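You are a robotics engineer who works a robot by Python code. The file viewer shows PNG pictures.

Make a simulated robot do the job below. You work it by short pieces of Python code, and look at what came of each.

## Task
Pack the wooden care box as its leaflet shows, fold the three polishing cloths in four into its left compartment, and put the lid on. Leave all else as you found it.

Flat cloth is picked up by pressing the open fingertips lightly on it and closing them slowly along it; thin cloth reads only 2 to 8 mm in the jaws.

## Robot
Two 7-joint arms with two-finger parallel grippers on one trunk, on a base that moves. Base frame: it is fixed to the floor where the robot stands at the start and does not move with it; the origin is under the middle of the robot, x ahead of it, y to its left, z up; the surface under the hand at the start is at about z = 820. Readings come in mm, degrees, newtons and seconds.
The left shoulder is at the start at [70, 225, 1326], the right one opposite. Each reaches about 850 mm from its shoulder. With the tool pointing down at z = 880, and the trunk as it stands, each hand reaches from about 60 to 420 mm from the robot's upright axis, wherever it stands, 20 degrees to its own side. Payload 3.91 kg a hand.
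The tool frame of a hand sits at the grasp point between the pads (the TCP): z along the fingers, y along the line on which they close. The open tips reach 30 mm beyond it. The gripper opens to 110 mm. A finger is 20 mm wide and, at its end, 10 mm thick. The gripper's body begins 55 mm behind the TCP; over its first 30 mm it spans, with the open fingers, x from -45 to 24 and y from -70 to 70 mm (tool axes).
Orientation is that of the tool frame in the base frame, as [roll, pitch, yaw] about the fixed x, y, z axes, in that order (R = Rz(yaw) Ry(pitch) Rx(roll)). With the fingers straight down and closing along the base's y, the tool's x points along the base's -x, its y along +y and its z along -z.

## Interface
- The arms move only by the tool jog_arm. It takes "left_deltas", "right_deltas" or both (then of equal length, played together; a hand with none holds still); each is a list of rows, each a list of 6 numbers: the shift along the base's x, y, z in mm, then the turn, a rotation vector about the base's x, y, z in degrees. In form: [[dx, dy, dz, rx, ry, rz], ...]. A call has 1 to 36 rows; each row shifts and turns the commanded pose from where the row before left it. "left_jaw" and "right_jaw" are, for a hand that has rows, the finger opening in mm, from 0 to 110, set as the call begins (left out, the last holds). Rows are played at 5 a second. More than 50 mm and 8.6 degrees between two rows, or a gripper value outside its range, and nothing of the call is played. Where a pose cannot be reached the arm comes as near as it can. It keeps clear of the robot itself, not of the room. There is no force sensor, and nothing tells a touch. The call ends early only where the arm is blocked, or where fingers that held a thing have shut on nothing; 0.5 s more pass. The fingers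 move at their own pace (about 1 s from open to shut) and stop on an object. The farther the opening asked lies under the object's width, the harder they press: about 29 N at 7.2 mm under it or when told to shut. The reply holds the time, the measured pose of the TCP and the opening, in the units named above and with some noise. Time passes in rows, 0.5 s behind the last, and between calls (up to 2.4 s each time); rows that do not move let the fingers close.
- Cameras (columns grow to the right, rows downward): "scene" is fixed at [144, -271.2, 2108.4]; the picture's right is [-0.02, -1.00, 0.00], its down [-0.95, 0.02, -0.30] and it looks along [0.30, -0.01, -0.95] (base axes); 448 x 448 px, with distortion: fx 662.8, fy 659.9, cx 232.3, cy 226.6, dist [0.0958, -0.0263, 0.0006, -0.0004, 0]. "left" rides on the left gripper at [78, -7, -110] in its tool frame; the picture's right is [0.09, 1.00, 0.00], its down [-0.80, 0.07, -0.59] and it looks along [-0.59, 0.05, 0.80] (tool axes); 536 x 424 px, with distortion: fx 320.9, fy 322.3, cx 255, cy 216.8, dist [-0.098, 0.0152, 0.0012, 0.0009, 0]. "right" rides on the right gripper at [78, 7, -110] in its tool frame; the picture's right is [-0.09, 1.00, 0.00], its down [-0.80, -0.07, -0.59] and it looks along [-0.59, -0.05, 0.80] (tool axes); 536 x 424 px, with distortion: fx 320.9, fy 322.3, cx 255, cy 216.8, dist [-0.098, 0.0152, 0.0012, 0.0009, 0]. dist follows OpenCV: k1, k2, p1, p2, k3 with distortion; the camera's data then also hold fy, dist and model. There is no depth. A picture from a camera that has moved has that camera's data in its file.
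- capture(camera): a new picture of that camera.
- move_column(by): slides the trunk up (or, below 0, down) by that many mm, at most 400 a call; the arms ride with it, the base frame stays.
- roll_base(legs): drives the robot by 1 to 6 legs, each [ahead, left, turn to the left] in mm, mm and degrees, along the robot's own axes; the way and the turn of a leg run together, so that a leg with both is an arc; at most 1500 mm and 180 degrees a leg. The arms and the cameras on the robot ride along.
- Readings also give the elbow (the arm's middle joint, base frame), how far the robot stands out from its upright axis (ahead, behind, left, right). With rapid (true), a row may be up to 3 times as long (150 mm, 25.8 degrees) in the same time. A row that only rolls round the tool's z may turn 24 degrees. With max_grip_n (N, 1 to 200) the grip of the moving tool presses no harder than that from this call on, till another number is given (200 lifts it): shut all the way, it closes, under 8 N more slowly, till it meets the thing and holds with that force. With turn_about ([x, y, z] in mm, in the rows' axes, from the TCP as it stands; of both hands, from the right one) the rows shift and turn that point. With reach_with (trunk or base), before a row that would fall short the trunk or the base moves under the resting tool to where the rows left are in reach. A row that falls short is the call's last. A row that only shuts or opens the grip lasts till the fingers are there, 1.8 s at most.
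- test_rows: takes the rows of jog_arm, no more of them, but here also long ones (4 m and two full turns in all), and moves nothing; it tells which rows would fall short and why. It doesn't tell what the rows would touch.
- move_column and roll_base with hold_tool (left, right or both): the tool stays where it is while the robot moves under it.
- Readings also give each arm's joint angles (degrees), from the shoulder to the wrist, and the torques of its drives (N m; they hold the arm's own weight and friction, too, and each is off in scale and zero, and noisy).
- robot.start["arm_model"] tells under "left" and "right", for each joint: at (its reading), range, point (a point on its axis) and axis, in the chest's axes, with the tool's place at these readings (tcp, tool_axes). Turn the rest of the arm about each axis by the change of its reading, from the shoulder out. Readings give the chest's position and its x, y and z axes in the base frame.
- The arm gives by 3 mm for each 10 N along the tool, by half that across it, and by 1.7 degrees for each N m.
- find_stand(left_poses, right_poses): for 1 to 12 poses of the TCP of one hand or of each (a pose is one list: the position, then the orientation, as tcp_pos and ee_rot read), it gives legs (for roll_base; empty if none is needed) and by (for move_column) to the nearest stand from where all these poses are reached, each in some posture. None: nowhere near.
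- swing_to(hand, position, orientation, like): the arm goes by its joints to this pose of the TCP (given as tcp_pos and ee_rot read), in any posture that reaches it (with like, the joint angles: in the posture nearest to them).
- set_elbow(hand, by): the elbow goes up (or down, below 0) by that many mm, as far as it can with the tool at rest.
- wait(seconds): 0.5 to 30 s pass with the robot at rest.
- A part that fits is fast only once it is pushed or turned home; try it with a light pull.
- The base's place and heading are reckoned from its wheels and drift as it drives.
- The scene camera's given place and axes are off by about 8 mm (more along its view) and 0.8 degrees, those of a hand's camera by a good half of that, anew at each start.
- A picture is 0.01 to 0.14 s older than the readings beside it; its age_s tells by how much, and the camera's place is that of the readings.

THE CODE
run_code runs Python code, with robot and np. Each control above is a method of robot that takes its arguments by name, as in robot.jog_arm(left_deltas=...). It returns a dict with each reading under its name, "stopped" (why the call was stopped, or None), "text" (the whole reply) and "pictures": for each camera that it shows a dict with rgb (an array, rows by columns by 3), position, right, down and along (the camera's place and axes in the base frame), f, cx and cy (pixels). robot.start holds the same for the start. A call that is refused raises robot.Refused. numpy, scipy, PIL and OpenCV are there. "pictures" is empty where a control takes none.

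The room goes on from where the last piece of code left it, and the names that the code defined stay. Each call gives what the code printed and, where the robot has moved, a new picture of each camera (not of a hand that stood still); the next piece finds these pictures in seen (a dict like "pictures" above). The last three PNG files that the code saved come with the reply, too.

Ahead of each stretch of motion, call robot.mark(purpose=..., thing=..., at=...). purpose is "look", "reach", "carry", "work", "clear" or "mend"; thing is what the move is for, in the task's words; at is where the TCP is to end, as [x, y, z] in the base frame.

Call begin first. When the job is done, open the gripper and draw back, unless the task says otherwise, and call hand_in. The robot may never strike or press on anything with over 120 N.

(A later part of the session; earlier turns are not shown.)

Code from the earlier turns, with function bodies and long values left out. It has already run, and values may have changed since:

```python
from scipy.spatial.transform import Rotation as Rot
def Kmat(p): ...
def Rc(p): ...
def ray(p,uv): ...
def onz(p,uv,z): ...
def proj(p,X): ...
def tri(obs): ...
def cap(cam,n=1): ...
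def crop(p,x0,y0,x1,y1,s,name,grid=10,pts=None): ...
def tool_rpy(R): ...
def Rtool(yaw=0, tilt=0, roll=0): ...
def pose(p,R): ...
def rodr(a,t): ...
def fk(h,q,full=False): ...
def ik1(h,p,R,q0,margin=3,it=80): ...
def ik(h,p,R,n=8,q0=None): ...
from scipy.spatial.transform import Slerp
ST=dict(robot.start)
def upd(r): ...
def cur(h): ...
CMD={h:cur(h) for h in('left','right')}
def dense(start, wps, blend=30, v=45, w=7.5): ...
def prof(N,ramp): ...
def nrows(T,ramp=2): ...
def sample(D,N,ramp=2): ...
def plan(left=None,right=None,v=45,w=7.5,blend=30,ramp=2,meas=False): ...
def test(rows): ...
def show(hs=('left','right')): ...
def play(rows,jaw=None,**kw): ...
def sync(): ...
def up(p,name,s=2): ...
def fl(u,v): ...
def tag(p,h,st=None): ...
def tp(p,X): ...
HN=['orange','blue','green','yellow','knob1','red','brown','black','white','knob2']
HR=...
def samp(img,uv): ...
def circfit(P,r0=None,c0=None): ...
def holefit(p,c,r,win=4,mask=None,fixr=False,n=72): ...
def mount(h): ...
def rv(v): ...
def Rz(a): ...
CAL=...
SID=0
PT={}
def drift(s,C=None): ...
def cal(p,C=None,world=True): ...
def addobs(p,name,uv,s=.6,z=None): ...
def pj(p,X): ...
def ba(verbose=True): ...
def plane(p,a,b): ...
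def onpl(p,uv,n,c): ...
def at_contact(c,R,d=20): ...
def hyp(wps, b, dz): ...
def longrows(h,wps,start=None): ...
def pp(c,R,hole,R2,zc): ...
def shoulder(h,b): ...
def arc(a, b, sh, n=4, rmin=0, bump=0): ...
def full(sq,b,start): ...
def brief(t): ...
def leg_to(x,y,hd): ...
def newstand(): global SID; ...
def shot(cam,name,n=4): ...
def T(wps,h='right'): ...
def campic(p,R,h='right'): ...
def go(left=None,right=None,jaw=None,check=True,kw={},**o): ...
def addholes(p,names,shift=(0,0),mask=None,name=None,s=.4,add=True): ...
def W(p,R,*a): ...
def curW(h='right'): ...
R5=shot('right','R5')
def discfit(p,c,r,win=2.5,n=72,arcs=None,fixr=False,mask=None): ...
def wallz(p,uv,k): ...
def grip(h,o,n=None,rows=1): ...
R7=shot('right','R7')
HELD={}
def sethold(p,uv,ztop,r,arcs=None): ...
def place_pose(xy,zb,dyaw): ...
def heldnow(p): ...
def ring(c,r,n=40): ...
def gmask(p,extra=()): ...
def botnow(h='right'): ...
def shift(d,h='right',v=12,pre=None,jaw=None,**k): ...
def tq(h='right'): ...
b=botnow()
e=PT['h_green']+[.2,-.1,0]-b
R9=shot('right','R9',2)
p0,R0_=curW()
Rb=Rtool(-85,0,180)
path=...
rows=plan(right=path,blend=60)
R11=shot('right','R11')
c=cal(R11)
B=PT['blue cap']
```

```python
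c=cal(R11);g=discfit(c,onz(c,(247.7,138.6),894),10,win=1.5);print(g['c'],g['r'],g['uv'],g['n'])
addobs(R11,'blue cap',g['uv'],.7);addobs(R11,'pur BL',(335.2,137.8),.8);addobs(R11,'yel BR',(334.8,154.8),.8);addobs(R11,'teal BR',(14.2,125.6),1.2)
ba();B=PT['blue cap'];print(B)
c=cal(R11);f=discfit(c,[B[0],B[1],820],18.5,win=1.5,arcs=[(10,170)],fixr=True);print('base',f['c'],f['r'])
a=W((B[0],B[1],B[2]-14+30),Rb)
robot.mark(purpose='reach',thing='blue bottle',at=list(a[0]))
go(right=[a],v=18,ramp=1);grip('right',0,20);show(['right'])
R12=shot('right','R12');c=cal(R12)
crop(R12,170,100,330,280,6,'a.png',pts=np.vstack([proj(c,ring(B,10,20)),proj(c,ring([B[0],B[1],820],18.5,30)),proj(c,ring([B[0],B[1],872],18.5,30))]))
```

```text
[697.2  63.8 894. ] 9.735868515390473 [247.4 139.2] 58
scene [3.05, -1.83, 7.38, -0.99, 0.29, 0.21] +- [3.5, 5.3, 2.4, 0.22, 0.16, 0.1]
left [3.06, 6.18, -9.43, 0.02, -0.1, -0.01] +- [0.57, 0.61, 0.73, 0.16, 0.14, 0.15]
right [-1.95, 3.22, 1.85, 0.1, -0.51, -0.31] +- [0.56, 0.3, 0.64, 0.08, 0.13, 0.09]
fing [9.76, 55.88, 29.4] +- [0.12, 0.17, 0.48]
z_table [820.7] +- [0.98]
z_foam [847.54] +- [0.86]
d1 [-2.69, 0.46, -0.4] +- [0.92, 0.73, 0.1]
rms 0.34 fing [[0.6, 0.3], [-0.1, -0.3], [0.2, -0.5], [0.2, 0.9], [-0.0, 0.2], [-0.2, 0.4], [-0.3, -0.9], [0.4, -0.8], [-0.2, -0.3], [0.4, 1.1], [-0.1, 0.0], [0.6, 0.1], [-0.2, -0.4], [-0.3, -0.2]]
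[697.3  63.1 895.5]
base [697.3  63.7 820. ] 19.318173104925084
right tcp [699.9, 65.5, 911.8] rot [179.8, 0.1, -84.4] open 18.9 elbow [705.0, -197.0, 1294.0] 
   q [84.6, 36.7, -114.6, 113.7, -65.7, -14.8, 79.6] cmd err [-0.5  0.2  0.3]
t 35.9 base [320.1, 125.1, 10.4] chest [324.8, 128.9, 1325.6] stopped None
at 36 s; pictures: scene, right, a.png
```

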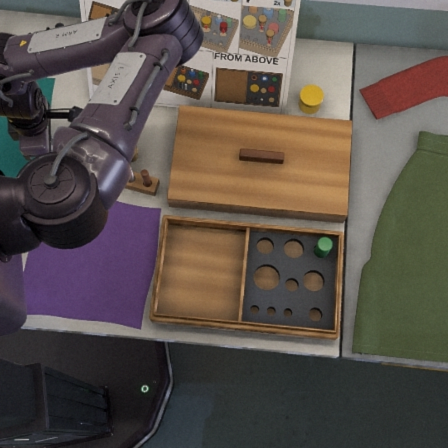

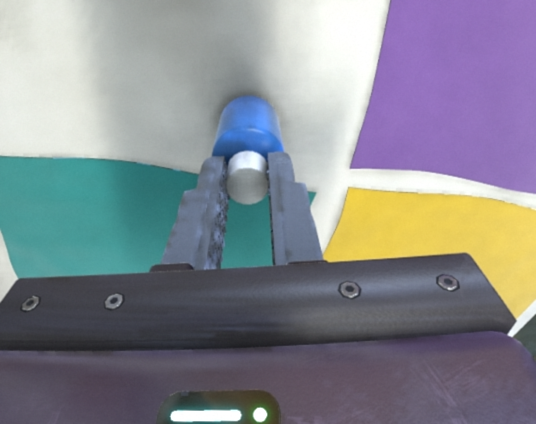

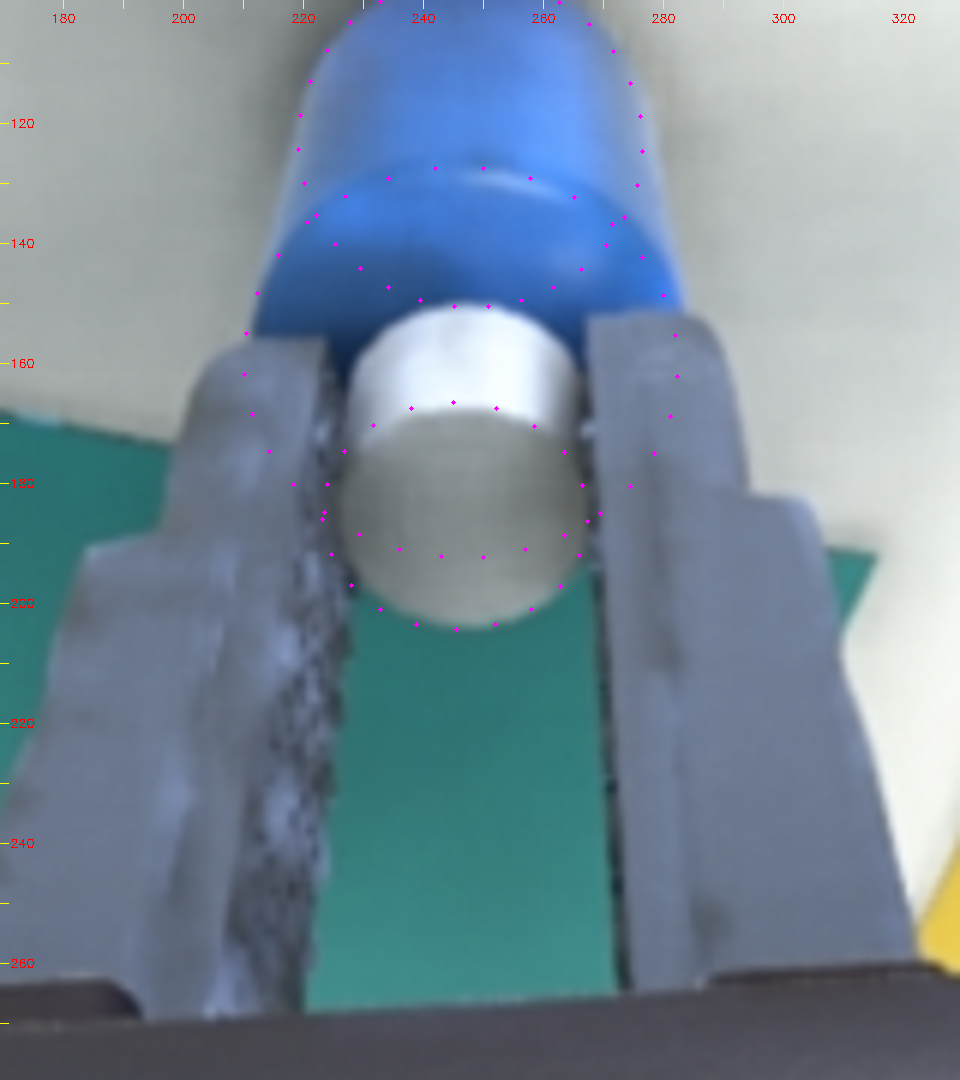

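```python
sethold(R12,(246.5,185.7),B[2],9.7,arcs=[(30,150),(210,330)])
hb=PT['h_blue'];dy=-60
path=[W(*place_pose((697,63),885,0),30),W(*place_pose((722,-40),935,-10)),W(*place_pose((715,-190),940,-28)),W(*place_pose((620,-350),935,-48)),W(*place_pose(hb,915,dy)),W(*place_pose(hb,856,dy),20)]
print(T(path+[W(*place_pose(hb,827,dy))]))
robot.mark(purpose='carry',thing='blue bottle',at=list(W(*place_pose(hb,827,dy))[0]))
go(right=path,blend=45);show(['right'])
R13=shot('right','R13');heldnow(R13)
def overlay(p,name,rb,box=(130,0,380,280),s=4):
    c=cal(p);crop(p,*box,s,name,pts=np.vstack([proj(c,ring(PT['h_'+k],HR[k])) for k in HN]+[proj(c,ring(botnow(),rb,24))]))
overlay(R13,'a.png',18.6)
```

```text
held top [ 0.3  0.1 16.3] r 9.65 uv [246.9 186.3] n 41
row 3, 4, 5, 6, 7 (row 3: joint 3, 5 at its end (1 is at the shoulder); short by 6.0 mm and 1.0 degrees; anoth
right hand would fall short: row 9, 10, 11, 12, 13, 14, 15, 16 (row 9: joint 3, 5 at its end (1 is at the shoulder); short by 8.0 mm and 1.0 degrees; another posture of the arm reaches the last pose; with reach_with the robot looks for a place from which the rows are in reach)
Traceback (most recent call last):
  File "code33", line 7, in <module>
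    go(right=path,blend=45);show(['right'])
    ~~^^^^^^^^^^^^^^^^^^^^^
  File "code19", line 6, in go
    if 'every row' not in t: print(t);raise RuntimeError('not in reach')
                                      ^^^^^^^^^^^^^^^^^^^^^^^^^^^^^^^^^^
RuntimeError: not in reach
at 36 s; pictures: scene
```

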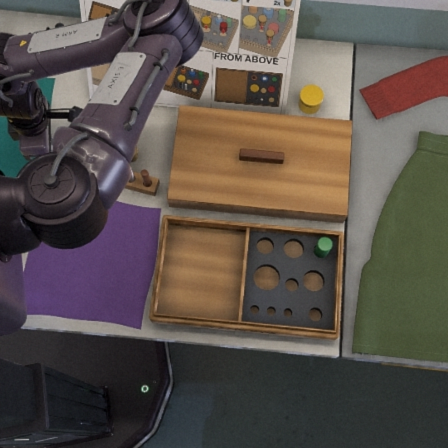

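```python
def carry_paths(p0,h,dy,zs=(915,925),vias=None,zend=856,first=885):
    vias=vias or [[(735,-40),(740,-200),(640,-370)],[(700,-40),(680,-190),(600,-330)],[(760,-40),(770,-220),(660,-400)],[(680,-60),(640,-200),(570,-330)]]
    for z in zs:
        for vs in vias:
            n=len(vs)+1
            yield (z,vs),[W(*place_pose(p0,first,0),30)]+[W(*place_pose(v,z,dy*(i+.6)/n)) for i,v in enumerate(vs)]+[W(*place_pose(h,z-5,dy)),W(*place_pose(h,zend,dy),20)]
for dy in(-60,-100):
  for key,path in carry_paths((697,63),hb,dy):
    print(dy,key,brief(test(plan(right=path,blend=45)))[:90])
```

```text
-60 (915, [(735, -40), (740, -200), (640, -370)]) OK
-60 (915, [(700, -40), (680, -190), (600, -330)]) OK
-60 (915, [(760, -40), (770, -220), (660, -400)]) OK
-60 (915, [(680, -60), (640, -200), (570, -330)]) OK
-60 (925, [(735, -40), (740, -200), (640, -370)]) OK
-60 (925, [(700, -40), (680, -190), (600, -330)]) OK
-60 (925, [(760, -40), (770, -220), (660, -400)]) OK
-60 (925, [(680, -60), (640, -200), (570, -330)]) OK
-100 (915, [(735, -40), (740, -200), (640, -370)]) OK
-100 (915, [(700, -40), (680, -190), (600, -330)]) OK
-100 (915, [(760, -40), (770, -220), (660, -400)]) OK
-100 (915, [(680, -60), (640, -200), (570, -330)]) OK
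-100 (925, [(735, -40), (740, -200), (640, -370)]) OK
-100 (925, [(700, -40), (680, -190), (600, -330)]) OK
-100 (925, [(760, -40), (770, -220), (660, -400)]) OK
-100 (925, [(680, -60), (640, -200), (570, -330)]) OK
at 36 s; pictures: scene
```

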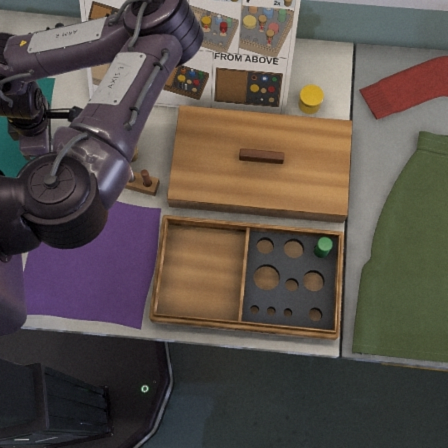

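```python
dy=-60;key,path=next(carry_paths((697,63),hb,dy,zs=(918,)))
go(right=path,blend=45);show(['right'])
R13=shot('right','R13');heldnow(R13)
def overlay(p,name,rb,box=(130,0,380,280),s=4):
    c=cal(p);crop(p,*box,s,name,pts=np.vstack([proj(c,ring(PT['h_'+k],HR[k])) for k in HN]+[proj(c,ring(botnow(),rb,24))]))
overlay(R13,'a.png',18.6)
```

```text
right tcp [507.8, -419.0, 948.0] rot [179.7, 0.2, -144.2] open 18.9 elbow [281.0, -338.0, 1371.0] 
   q [74.6, 134.7, -110.7, 110.9, -56.6, -0.4, 38.7] cmd err [0.1 1.4 0.9]
t 41.2 base [320.1, 125.1, 10.4] chest [322.4, 126.4, 1325.5] stopped None
top px [247.  186.3] was [246.9 186.3] top shift [-0.   0.1  0. ] bottom at [ 501.1 -419.6  856.9] axis [-0.0, -0.002, 1.0]
at 41 s; pictures: scene, right, a.png
```

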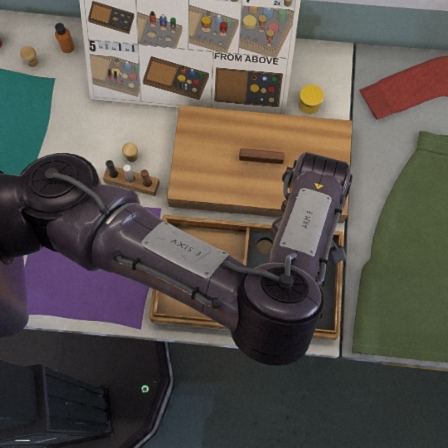

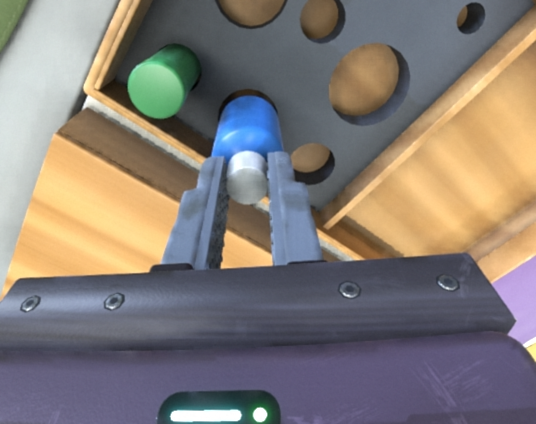

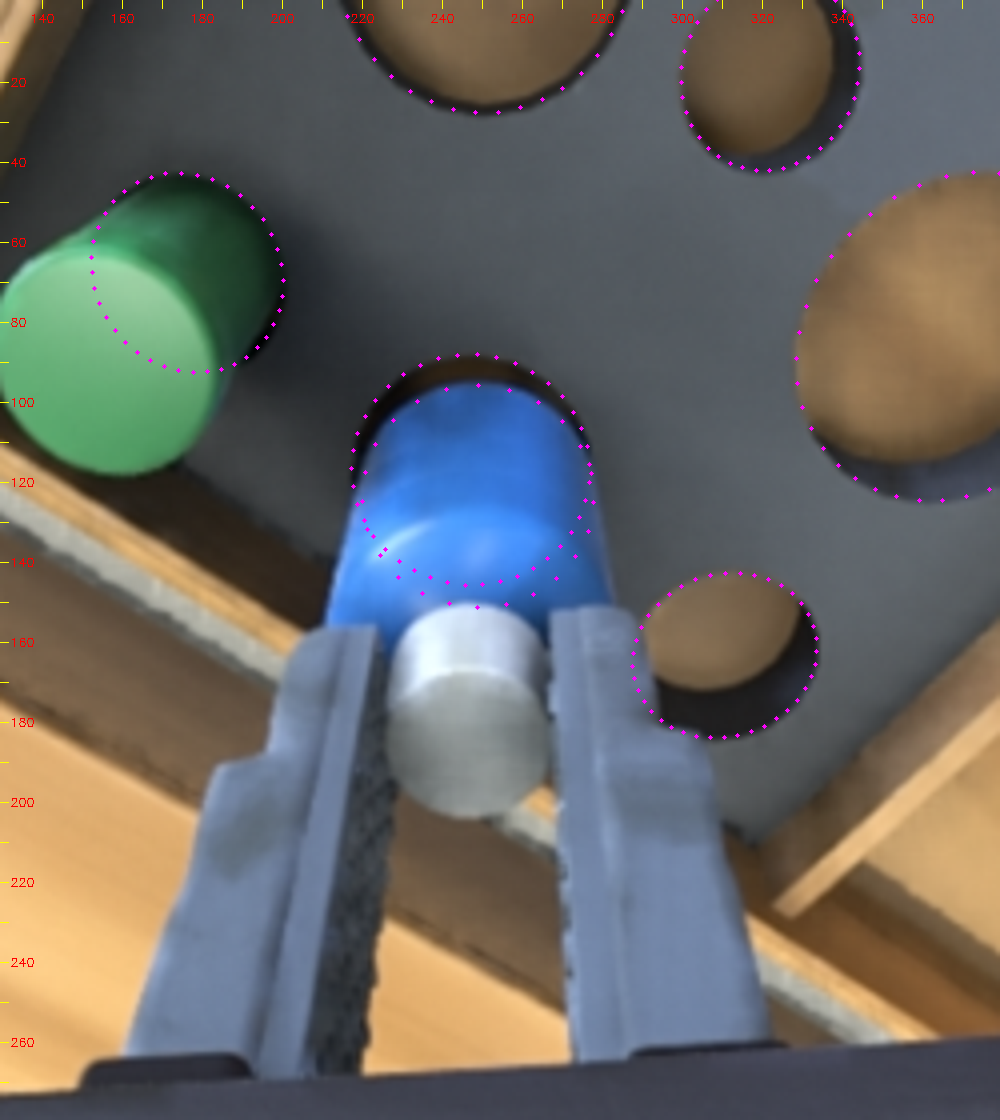

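```python
addholes(R13,['orange','yellow','knob1','brown'],mask=gmask(R13),s=.5)
ba(False);print(CAL['right'],CAL['z_foam'],CAL['z_table'])
sethold(R12,(246.5,185.7),PT['blue cap'][2],9.7,arcs=[(30,150),(210,330)])
def insert(k,off=(0,0),zb=None,gain=.85,h='right'):
    zb=zb or CAL['z_foam'][0]-19.3
    b=botnow();e=(PT['h_'+k]+[off[0],off[1],0]-b)*gain;print('bottom',b,'corr',e[:2]);tq()
    shift([e[0],e[1],zb-b[2]],pre=[e[0],e[1],-min(4,(b[2]-CAL['z_foam'][0])/2)],v=7)
    print('now',botnow(),'hole',PT['h_'+k],'cmd err',cur(h)[0]-CMD[h][0]);tq()
insert('blue')
R14=shot('right','R14',2);heldnow(R14);overlay(R14,'a.png',18.6)
```

```text
orange d [-0.1  0.3] r 16.9 n 36
yellow d [0.1 0.2] r 25.9 n 69
knob1 d [0.1 0.2] r 13.0 n 49
brown d [-0.3  0.3] r 8.5 n 55
[-1.8  3.3  1.9  0.1 -0.6 -0.3] [847.8] [820.8]
held top [ 0.3  0.1 16.3] r 9.66 uv [246.9 186.3] n 41
bottom [ 501.1 -419.9  857. ] corr [-0.1 -1.3]
torques [-4.54, 4.47, 5.88, 0.06, -0.22, 0.02, -0.02]
now [ 501.  -421.8  828.6] hole [ 501.  -421.3  847.8] cmd err [0.2 0.9 1. ]
torques [-3.93, 2.95, 4.93, 0.34, -0.05, 0.03, -0.06]
top px [246.9 186.6] was [246.9 186.3] top shift [0.1 0.1 0. ] bottom at [ 501.  -421.8  828.6] axis [-0.0, 0.0, 1.0]
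at 43 s; pictures: scene, right, a.png
```

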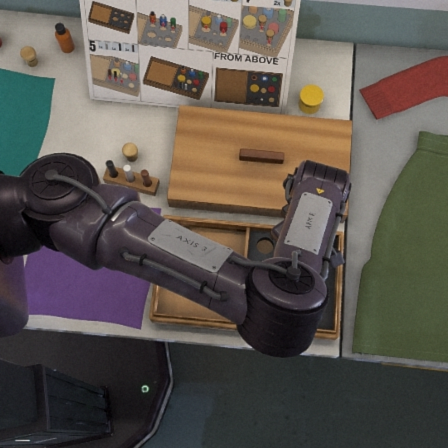

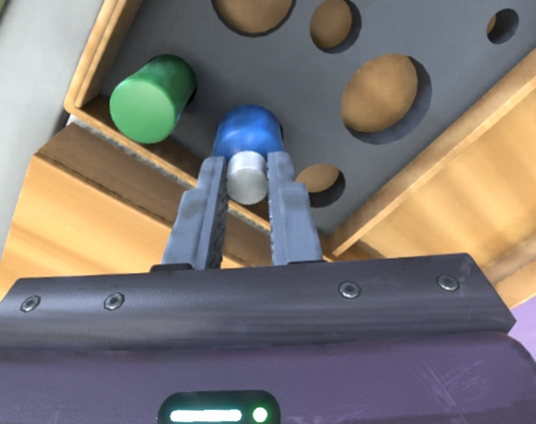

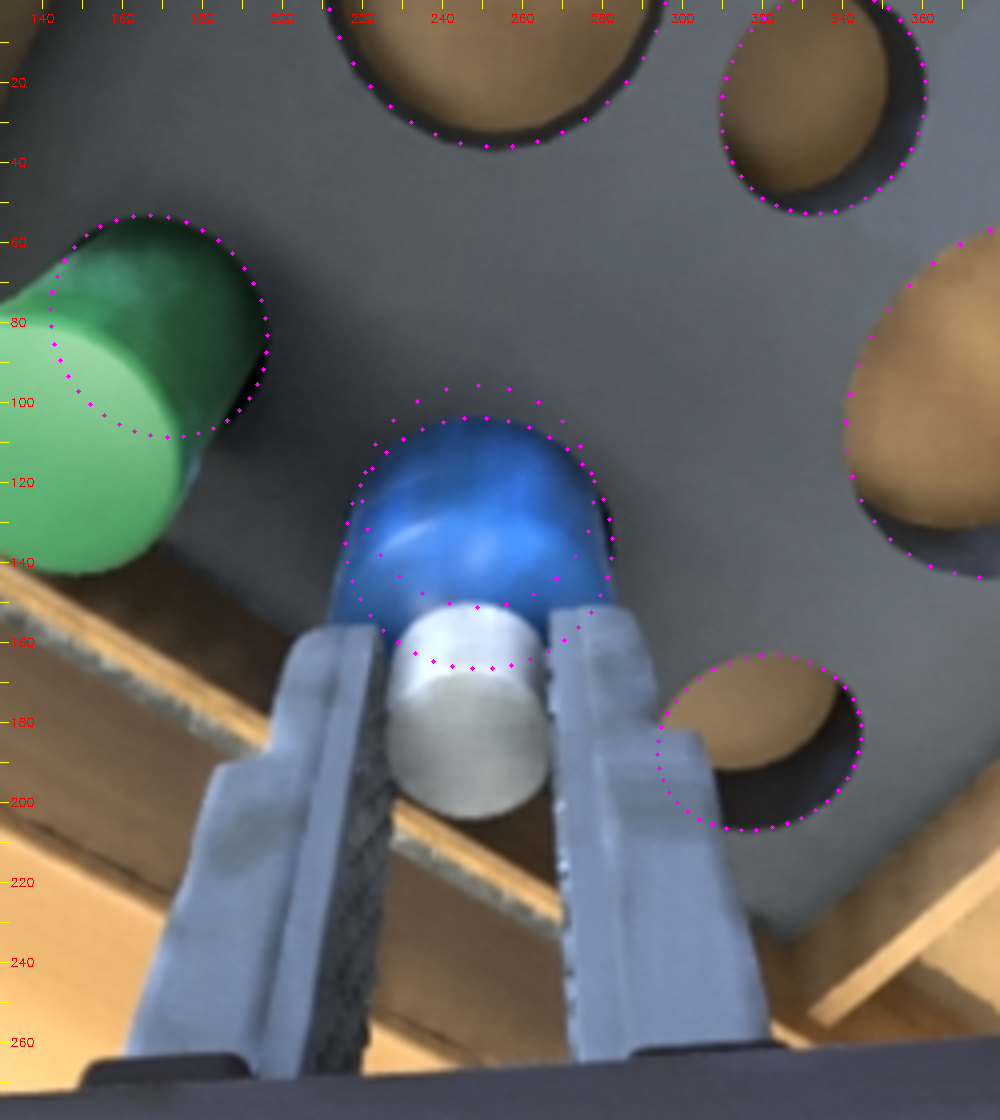

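```python
robot.mark(purpose='clear',thing='blue bottle',at=list(CMD['right'][0]+[0,0,45]))
grip('right',36)
O=PT['orange top'];Ro=Rtool(-50,28,180);co=np.array([O[0],O[1],O[2]-12.])
def first_ok(cands,h='right',tail=None,**o):
    for key,path in cands:
        rows=plan(**{h:path},**o);t=test(rows)
        if 'every row' in t and tail: t=test(plan(**{h:path+tail},**o))
        if 'every row' in t: print('using',key,len(rows[h]),'rows');return rows
        print(key,brief(t)[:80])
    raise RuntimeError('no path')
def reach_paths(goal,vias,zs=(985,970,1000),up=45,pre=None):
    p0,R0_=curW();sl=Slerp([0,1],Rot.from_matrix([R0_,goal[1]]))
    for z in zs:
        for vs in vias:
            n=len(vs)+1
            yield (z,vs),[W(p0+[0,0,up],R0_,25,25)]+[W((v[0],v[1],z),sl([(i+1)/n]).as_matrix()[0]) for i,v in enumerate(vs)]+[W(*goal)]
robot.mark(purpose='reach',thing='orange bottle',at=list(W(at_contact(co,Ro,30),Ro)[0]))
rows=first_ok(reach_paths((at_contact(co,Ro,30+50),Ro),[[(640,-350),(750,-150),(830,50)],[(610,-320),(720,-130),(830,60)]]),tail=[W(at_contact(co,Ro,30),Ro)],blend=60,w=8.3)
play(rows);show(['right'])
R15=shot('right','R15');c=cal(R15)
crop(R15,130,20,380,280,4,'a.png',pts=np.vstack([proj(c,ring(O,9.8,20)),proj(c,ring([O[0],O[1],871],15.5,30))]))
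```

```text
using (985, [(640, -350), (750, -150), (830, 50)]) 20 rows
right tcp [954.1, 91.1, 953.0] rot [179.8, -28.0, -49.6] open 35.9 elbow [723.0, -13.0, 1334.0] 
   q [94.2, 0.3, -133.0, 58.2, -69.1, 1.2, 31.2] cmd err [-0.3  0.7  0.1]
t 49.0 base [320.1, 125.1, 10.4] chest [325.5, 130.0, 1325.6] stopped None
at 49 s; pictures: scene, right, a.png
```

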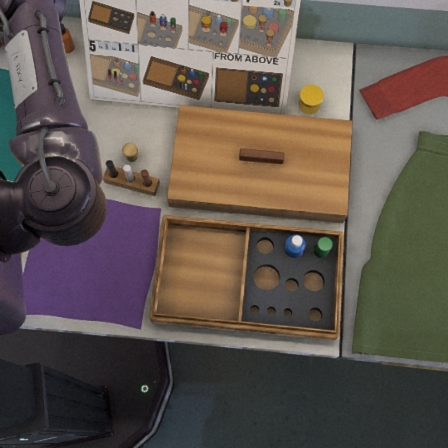

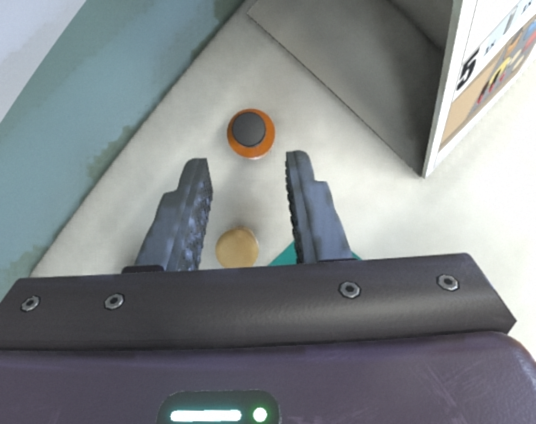

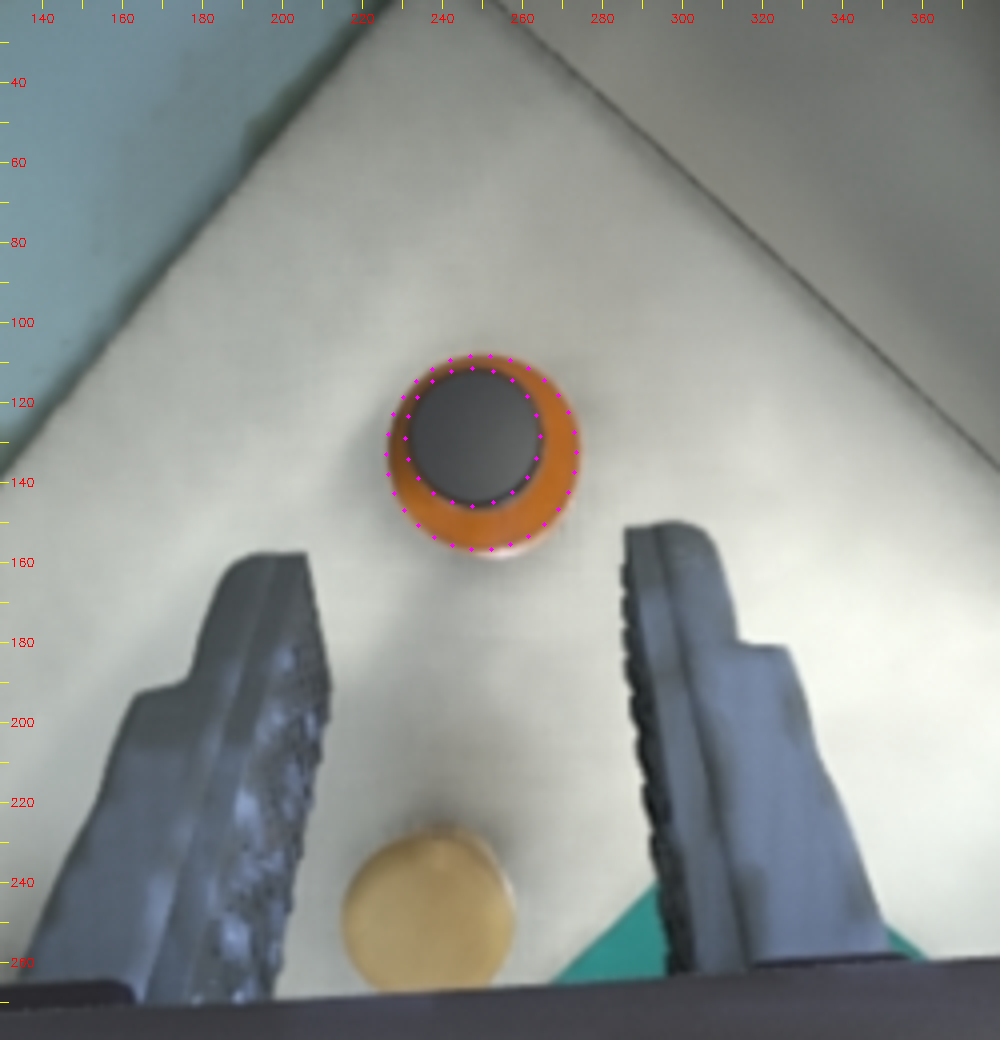

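```python
def cylz(p,uv,cxy,r):
    c=cal(p);d=ray(c,uv)[0];o=c['position'][:2]-np.array(cxy)[:2]
    t=np.roots([d[:2]@d[:2],2*o@d[:2],o@o-r*r]).real.min();return c['position'][2]+t*d[2]
zc=cylz(R5,(181,82.7),O,9.8);print('cap bottom',zc,'shoulder',cylz(R5,(190,95),O,15.5),O)
c=cal(R15);g=discfit(c,O,9.8,win=1.5);print(g['c'],g['r'])
co=np.array([g['c'][0],g['c'][1],max(O[2]-12,min(zc+5,O[2]-9))]);print(co)
go(right=[W(at_contact(co,Ro,29),Ro)],v=16,ramp=1);grip('right',0,20);show(['right'])
R16=shot('right','R16');sethold(R16,proj(cal(R16),O),O[2],9.8,arcs=[(30,150),(210,330)])
crop(R16,170,100,330,280,5,'a.png',pts=proj(cal(R16),ring(O,9.8,20)))
```

```text
cap bottom 879.1971812108933 shoulder 868.0876686672493 [975.6  57.5 894.3]
[975.3  57.3 894.3] 10.018084402621223
[975.3  57.3 884.2]
right tcp [969.7, 72.7, 910.2] rot [179.9, -28.1, -49.7] open 18.6 elbow [722.0, -18.0, 1291.0] 
   q [85.7, 1.4, -129.4, 48.4, -67.3, -4.4, 23.6] cmd err [0.1 0.8 0.4]
t 51.7 base [320.1, 125.1, 10.4] chest [325.5, 130.0, 1325.9] stopped None
held top [ 5.3 -0.1 20.8] r 9.91 uv [245.5 171.7] n 37
at 52 s; pictures: scene, right, a.png
```

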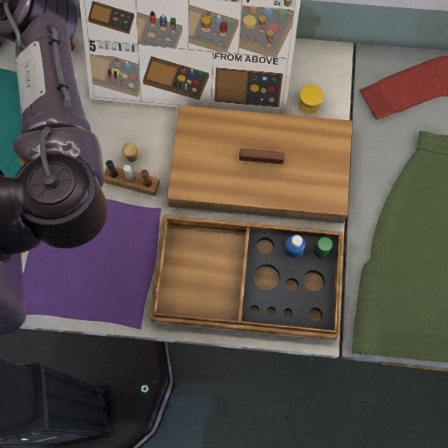

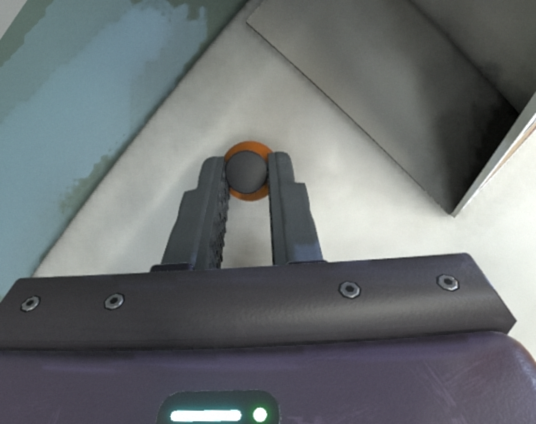

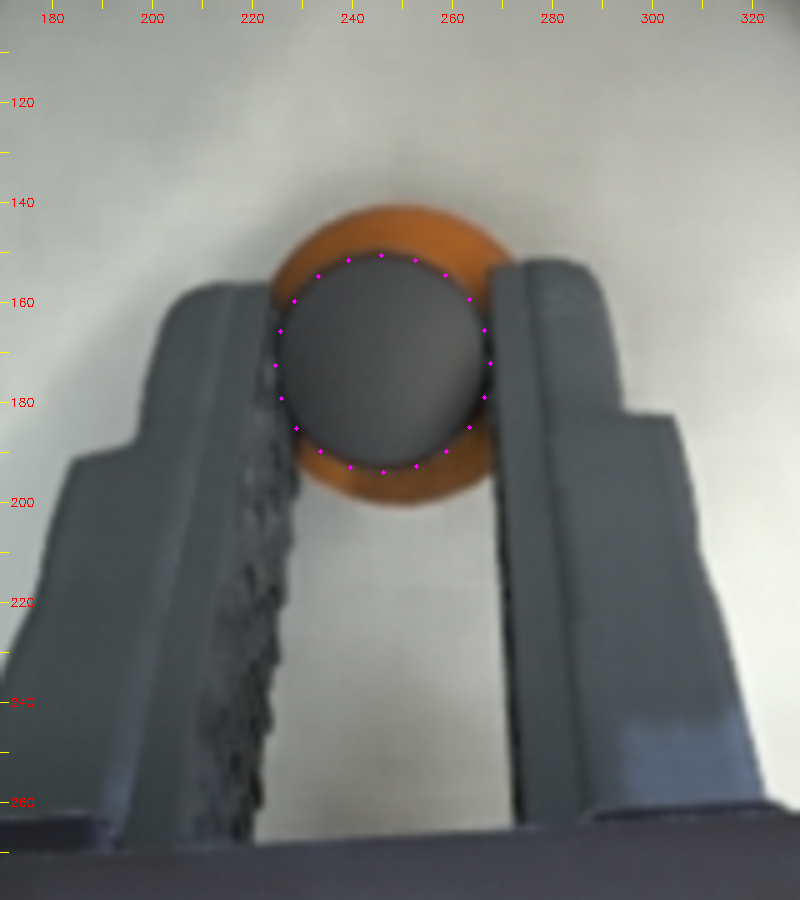

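```python
ho=PT['h_orange']
def far_paths(p0,h,dy,first,vias,zs=(918,928,908),zend=856):
    for z in zs:
        for vs in vias:
            n=len(vs)+1
            yield (z,vs),[W(*place_pose(first,first[2],0),28)]+[W(*place_pose(v,z,dy*(i+.3)/n)) for i,v in enumerate(vs)]+[W(*place_pose(h,z-5,dy)),W(*place_pose(h,zend,dy),20)]
dy=0
rows=first_ok(far_paths(O,ho,dy,(965,64,880),[[(830,50),(745,-120),(650,-280)],[(820,50),(715,-120),(620,-270)]]),blend=45)
robot.mark(purpose='carry',thing='orange bottle',at=list(W(*place_pose(ho,828,dy))[0]))
play(rows);show(['right'])
R17=shot('right','R17');heldnow(R17);overlay(R17,'a.png',15.5,(130,60,400,280))
for p in(R16,R17):
    Rd,td=drift(1);tcp=Rd@p['tcp']+td;R=Rd@p['Rt'];X=tcp+R@(HELD['bot']+HELD['ax']*48)
    f=discfit(cal(p),X,15.7,win=2,arcs=[(50,130),(235,305)],fixr=True);print('body ring off',R.T@(f['c']-X),f['uv'],f['r'])
```

```text
(918, [(830, 50), (745, -120), (650, -280)]) row 15, 16, 17, 18, 19, 20, 21, 22 (row 15: joint 4, 7 at its end (1 is at the s
(918, [(820, 50), (715, -120), (620, -270)]) row 13, 14, 15, 16, 17, 18 (row 13: joint 3, 4, 5 at its end (1 is at the should
(928, [(830, 50), (745, -120), (650, -280)]) row 13, 14, 15, 16, 17, 18 (row 13: joint 3, 5 at its end (1 is at the shoulder)
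(928, [(820, 50), (715, -120), (620, -270)]) row 13, 14, 15, 16, 17, 18 (row 13: joint 3, 4, 5 at its end (1 is at the should
(908, [(830, 50), (745, -120), (650, -280)]) row 14, 15, 16, 17, 18, 19, 20, 21 (row 14: the arm would meet the robot's body;
(908, [(820, 50), (715, -120), (620, -270)]) row 13, 14, 15, 16, 17, 18 (row 13: joint 3, 4, 5 at its end (1 is at the should
Traceback (most recent call last):
  File "code39", line 9, in <module>
    rows=first_ok(far_paths(O,ho,dy,(965,64,880),[[(830,50),(745,-120),(650,-280)],[(820,50),(715,-120),(620,-270)]]),blend=45)
  File "code37", line 11, in first_ok
    raise RuntimeError('no path')
RuntimeError: no path
at 52 s; pictures: scene
```

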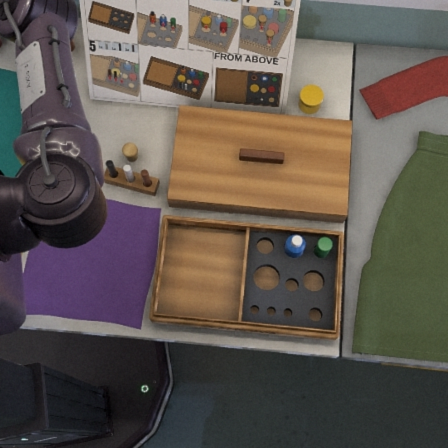

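```python
def far_paths(p0,h,dys,first,vias,zs=(918,928),zend=856):
    global dy
    for dy in dys:
      for z in zs:
        for vs in vias:
            n=len(vs)
            yield (dy,z,vs),[W(*place_pose(first,first[2],0),28)]+[W(*place_pose(v,z,dy*(i+.3)/n)) for i,v in enumerate(vs)]+[W(*place_pose(h,z-5,dy)),W(*place_pose(h,zend,dy),20)]
def try_far(h,dys,first,vias,**k):
    for key,path in far_paths(None,h,dys,first,vias,**k):
        t=test(plan(right=path+[W(*place_pose(h,828,dy))],blend=45));t2=test(plan(right=path,blend=45)) if 'every row' in t else t
        print(key,brief(t2)[:60])
        if 'every row' in t2: return plan(right=path,blend=45)
    raise RuntimeError('no path')
rows=try_far(ho,(35,50,20),(965,64,880),[[(830,50),(765,-140),(650,-340)],[(830,50),(780,-160),(680,-370)]])
robot.mark(purpose='carry',thing='orange bottle',at=list(W(*place_pose(ho,828,dy))[0]))
play(rows);show(['right'])
R17=shot('right','R17');heldnow(R17);overlay(R17,'a.png',15.5,(130,60,400,280))
for p in(R16,R17):
    Rd,td=drift(1);tcp=Rd@p['tcp']+td;R=Rd@p['Rt'];X=tcp+R@(HELD['bot']+HELD['ax']*48)
    f=discfit(cal(p),X,15.7,win=2,arcs=[(50,130),(235,305)],fixr=True);print('body ring off',R.T@(f['c']-X),f['uv'],f['r'])
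```

```text
(35, 918, [(830, 50), (765, -140), (650, -340)]) OK
right tcp [499.3, -358.6, 945.8] rot [-179.9, -28.1, -14.9] open 18.6 elbow [351.0, -335.0, 1465.0] 
   q [37.8, 130.9, -130.6, 127.1, 23.9, -5.3, -92.3] cmd err [0.2 1.3 0.4]
t 57.6 base [320.1, 125.1, 10.4] chest [322.3, 126.9, 1326.3] stopped None
top px [246.2 171.7] was [245.5 171.7] top shift [-0.1 -0.3  0. ] bottom at [ 507.3 -363.1  856.4] axis [-0.001, -0.003, 1.0]
body ring off [-0.1  0.3 -0. ] [249.4 170.9] 15.876991274865501
body ring off [-0.1  0.4 -0.1] [249.6 171. ] 16.07241244173289
at 58 s; pictures: scene, right, a.png
```

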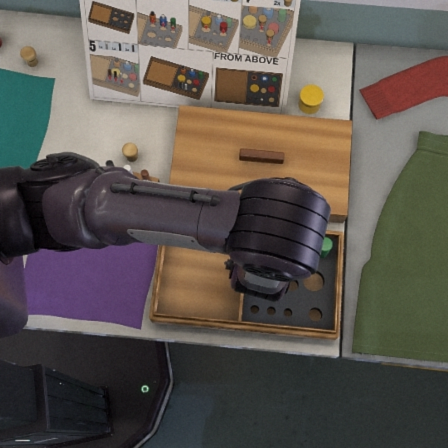

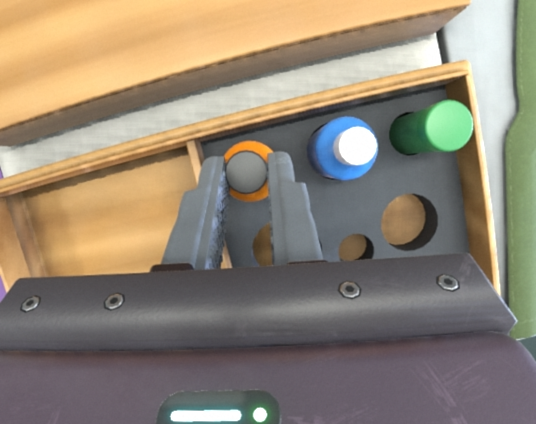

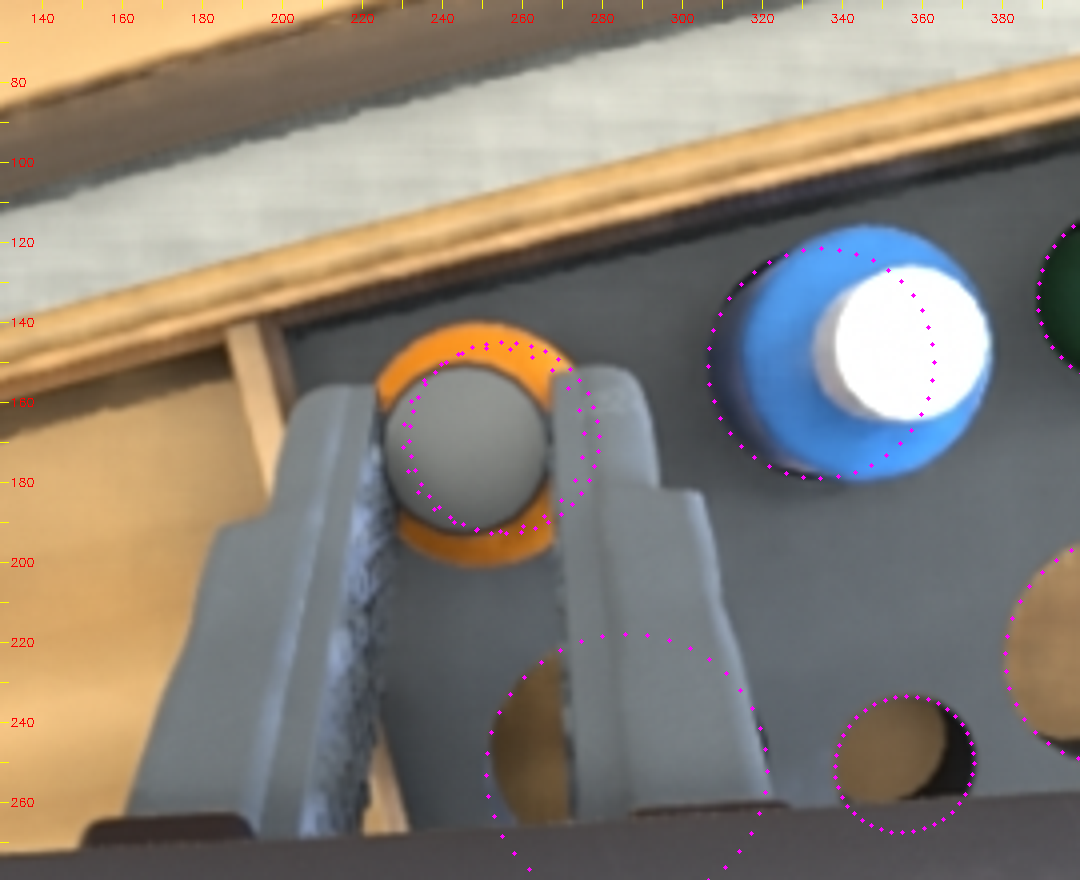

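```python
def localoff(p,names):
    c=cal(p);o=[];w=[]
    for k in names:
        f=holefit(c,PT['h_'+k],HR[k],mask=gmask(p),fixr=True,win=3)
        if f and f['n']>20: o.append((f['c']-PT['h_'+k])[:2]);w.append(f['n']);print(k,np.round(o[-1],2).tolist(),f['n'])
    return np.average(o,0,w) if o else np.zeros(2)
lo=localoff(R17,['red','knob1']);print(lo)
insert('orange',lo*.7+[.1,.35],gain=.7)
R18=shot('right','R18',2);heldnow(R18)
```

```text
red [0.13, -0.14] 71
knob1 [-0.11, 0.09] 32
[ 0.1 -0.1]
bottom [ 507.3 -363.1  856.4] corr [-0.1 -0.8]
torques [-4.71, 9.72, 0.41, 0.64, 1.1, -0.04, -0.08]
now [ 506.9 -363.9  829.1] hole [ 507.  -364.6  847.7] cmd err [-0.1  1.3  1. ]
torques [-3.82, 10.49, 0.06, 0.87, 0.97, 0.15, -0.09]
top px [246.2 171.7] was [245.5 171.7] top shift [-0.1 -0.3  0. ] bottom at [ 506.9 -363.9  829.1] axis [-0.001, -0.003, 1.0]
at 59 s; pictures: scene, right
```

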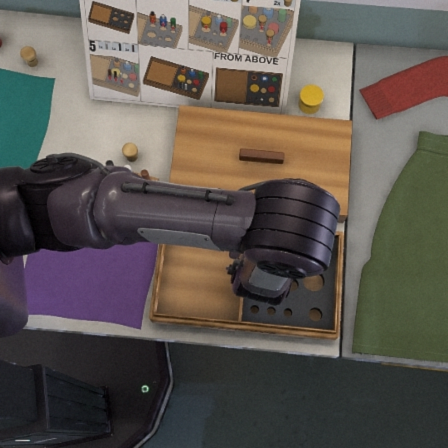

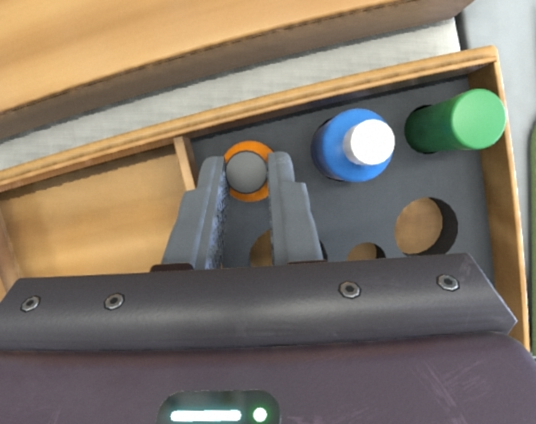

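```python
robot.mark(purpose='clear',thing='orange bottle',at=list(CMD['right'][0]+[0,0,45]))
grip('right',34)
RT=PT['red top'];print(RT);Rr=Rtool(12,28,180);cr=np.array([RT[0],RT[1],RT[2]-9])
robot.mark(purpose='reach',thing='red tin',at=list(W(at_contact(cr,Rr,22),Rr)[0]))
rows=first_ok(reach_paths((at_contact(cr,Rr,22+55),Rr),[[(650,-340),(760,-130),(830,90)],[(680,-360),(770,-140),(840,90)]],up=40),tail=[W(at_contact(cr,Rr,22),Rr)],blend=60,w=8.3)
play(rows,{'right':52});show(['right'])
R19=shot('right','R19');c=cal(R19)
crop(R19,130,20,380,280,4,'a.png',pts=np.vstack([proj(c,ring(RT,19.5,30))]))
```

```text
[983.1 217.3 863.8]
using (985, [(650, -340), (760, -130), (830, 90)]) 22 rows
right tcp [949.4, 215.2, 922.4] rot [-180.0, -27.8, 12.3] open 51.8 elbow [711.0, -77.0, 1220.0] 
   q [68.7, 13.1, -87.2, 63.0, -54.4, -35.7, -55.2] cmd err [-0.4  1.3 -0.3]
t 65.1 base [320.1, 125.1, 10.4] chest [325.4, 129.9, 1326.4] stopped None
at 65 s; pictures: scene, right, a.png
```

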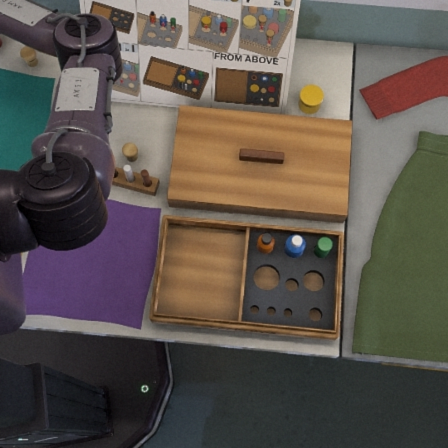

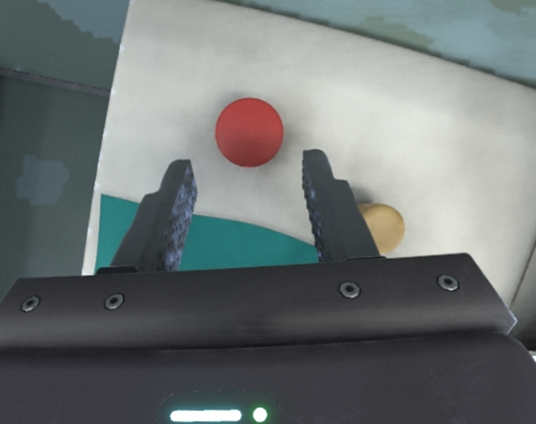

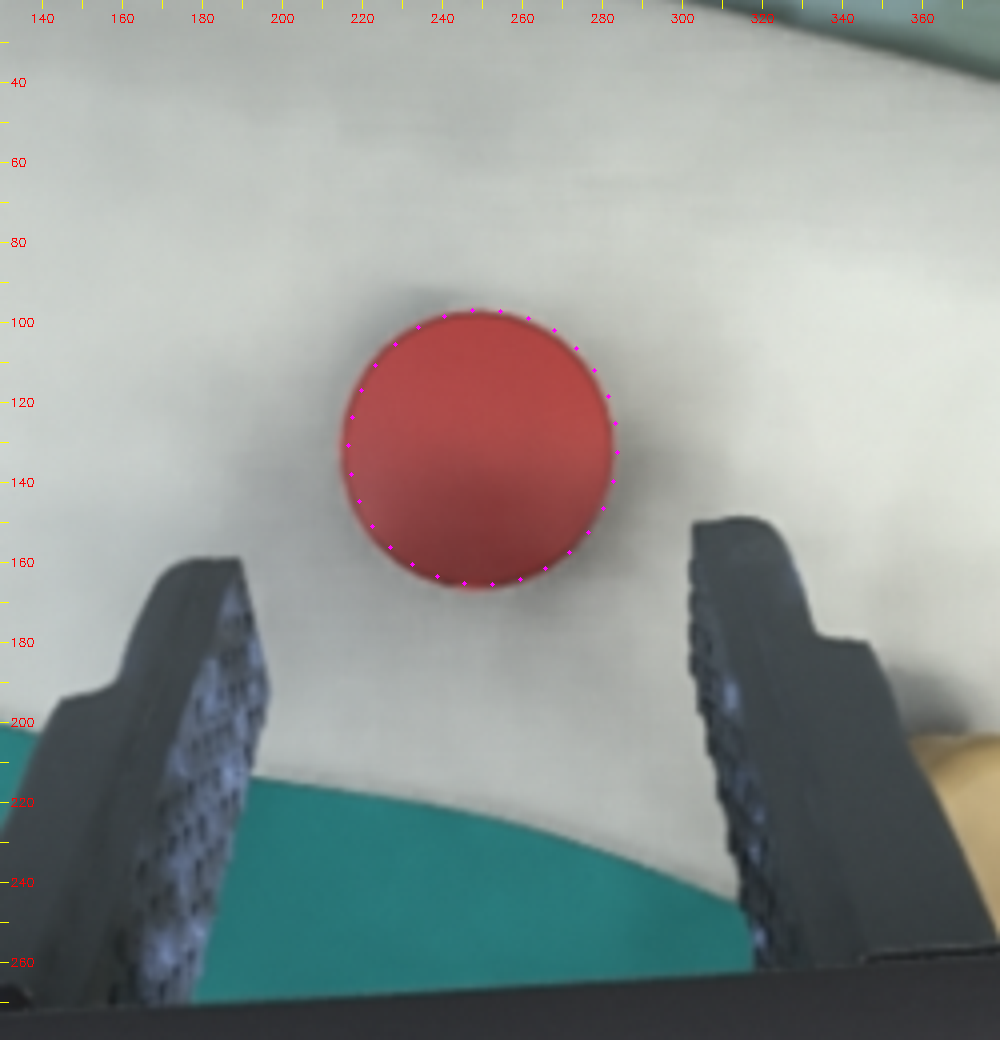

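```python
c=cal(R19);g=discfit(c,RT,19.7,win=2);print(g['c'],g['r'],g['n'])
RT=g['c'];cr=np.array([RT[0],RT[1],RT[2]-8.5])
go(right=[W(at_contact(cr,Rr,22),Rr)],v=17,ramp=1);grip('right',0,20);show(['right'])
R20=shot('right','R20');sethold(R20,proj(cal(R20),RT),RT[2],19.7,arcs=[(35,145),(215,325)])
crop(R20,150,100,350,280,5,'a.png',pts=proj(cal(R20),ring(RT,19.7,30)))
hr=PT['h_red']
rows=try_far(hr,(-25,-35,-15,-45),(965,212,875),[[(850,110),(765,-140),(620,-380)],[(850,110),(780,-160),(660,-400)]],zs=(922,932))
```

```text
[982.6 218.1 863.8] 19.83646309097622 72
right tcp [974.2, 221.6, 874.9] rot [179.9, -27.9, 12.4] open 38.6 elbow [702.0, -41.0, 1205.0] 
   q [66.1, 5.9, -90.6, 46.9, -45.3, -30.1, -63.4] cmd err [-0.4  1.4  0.2]
t 68.0 base [320.1, 125.1, 10.4] chest [325.2, 129.9, 1326.4] stopped None
held top [ 3.5  0.1 14.5] r 19.82 uv [246.  182.2] n 44
(-25, 922, [(850, 110), (765, -140), (620, -380)]) OK
at 68 s; pictures: scene, right, a.png
```

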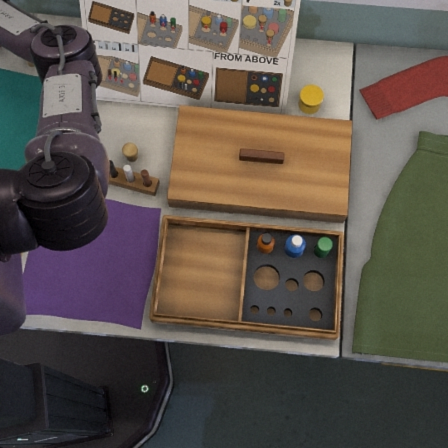

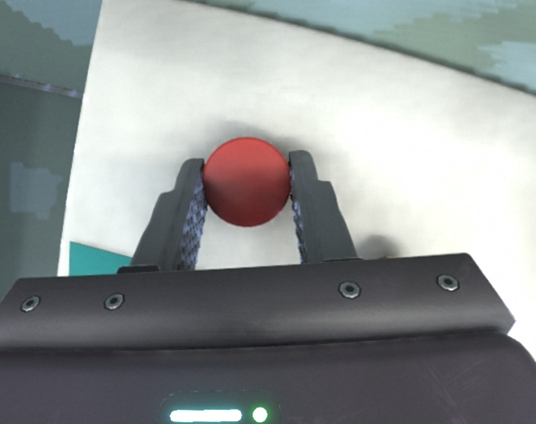

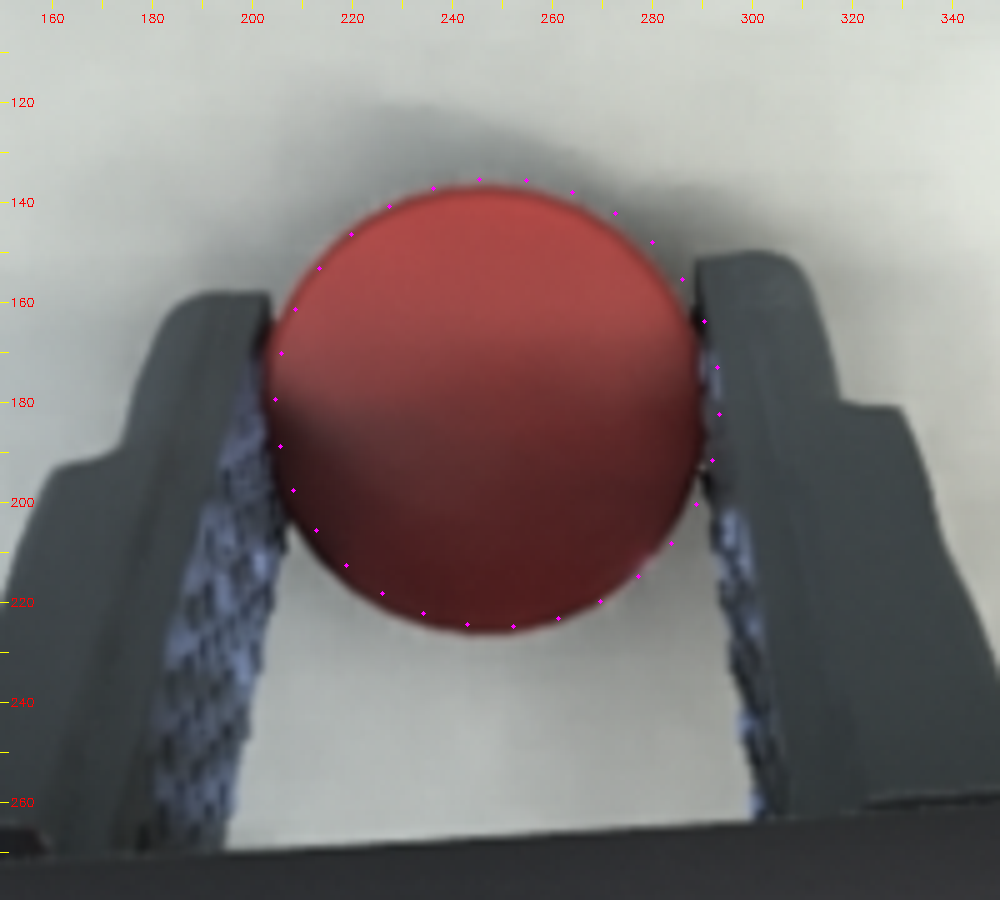

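```python
robot.mark(purpose='carry',thing='red tin',at=list(W(*place_pose(hr,828,dy))[0]))
play(rows);show(['right'])
R21=shot('right','R21');heldnow(R21);overlay(R21,'a.png',19.7,(40,20,400,280),3)
lo=localoff(R21,['yellow','knob1','knob2','white','black']);print(lo)
```

```text
right tcp [431.7, -453.3, 910.2] rot [180.0, -27.5, -12.6] open 38.6 elbow [327.0, -345.0, 1423.0] 
   q [51.3, 128.4, -145.4, 103.7, 25.7, 11.7, -92.9] cmd err [-0.1  1.3  0.1]
t 74.5 base [320.1, 125.1, 10.4] chest [322.0, 126.3, 1325.0] stopped None
top px [246.3 183.7] was [246.  182.2] top shift [-0.7  0.1  0. ] bottom at [ 434.3 -456.   856. ] axis [0.006, -0.003, 1.0]
yellow [0.13, -0.04] 47
[ 0.1 -0. ]
at 75 s; pictures: scene, right, a.png
```

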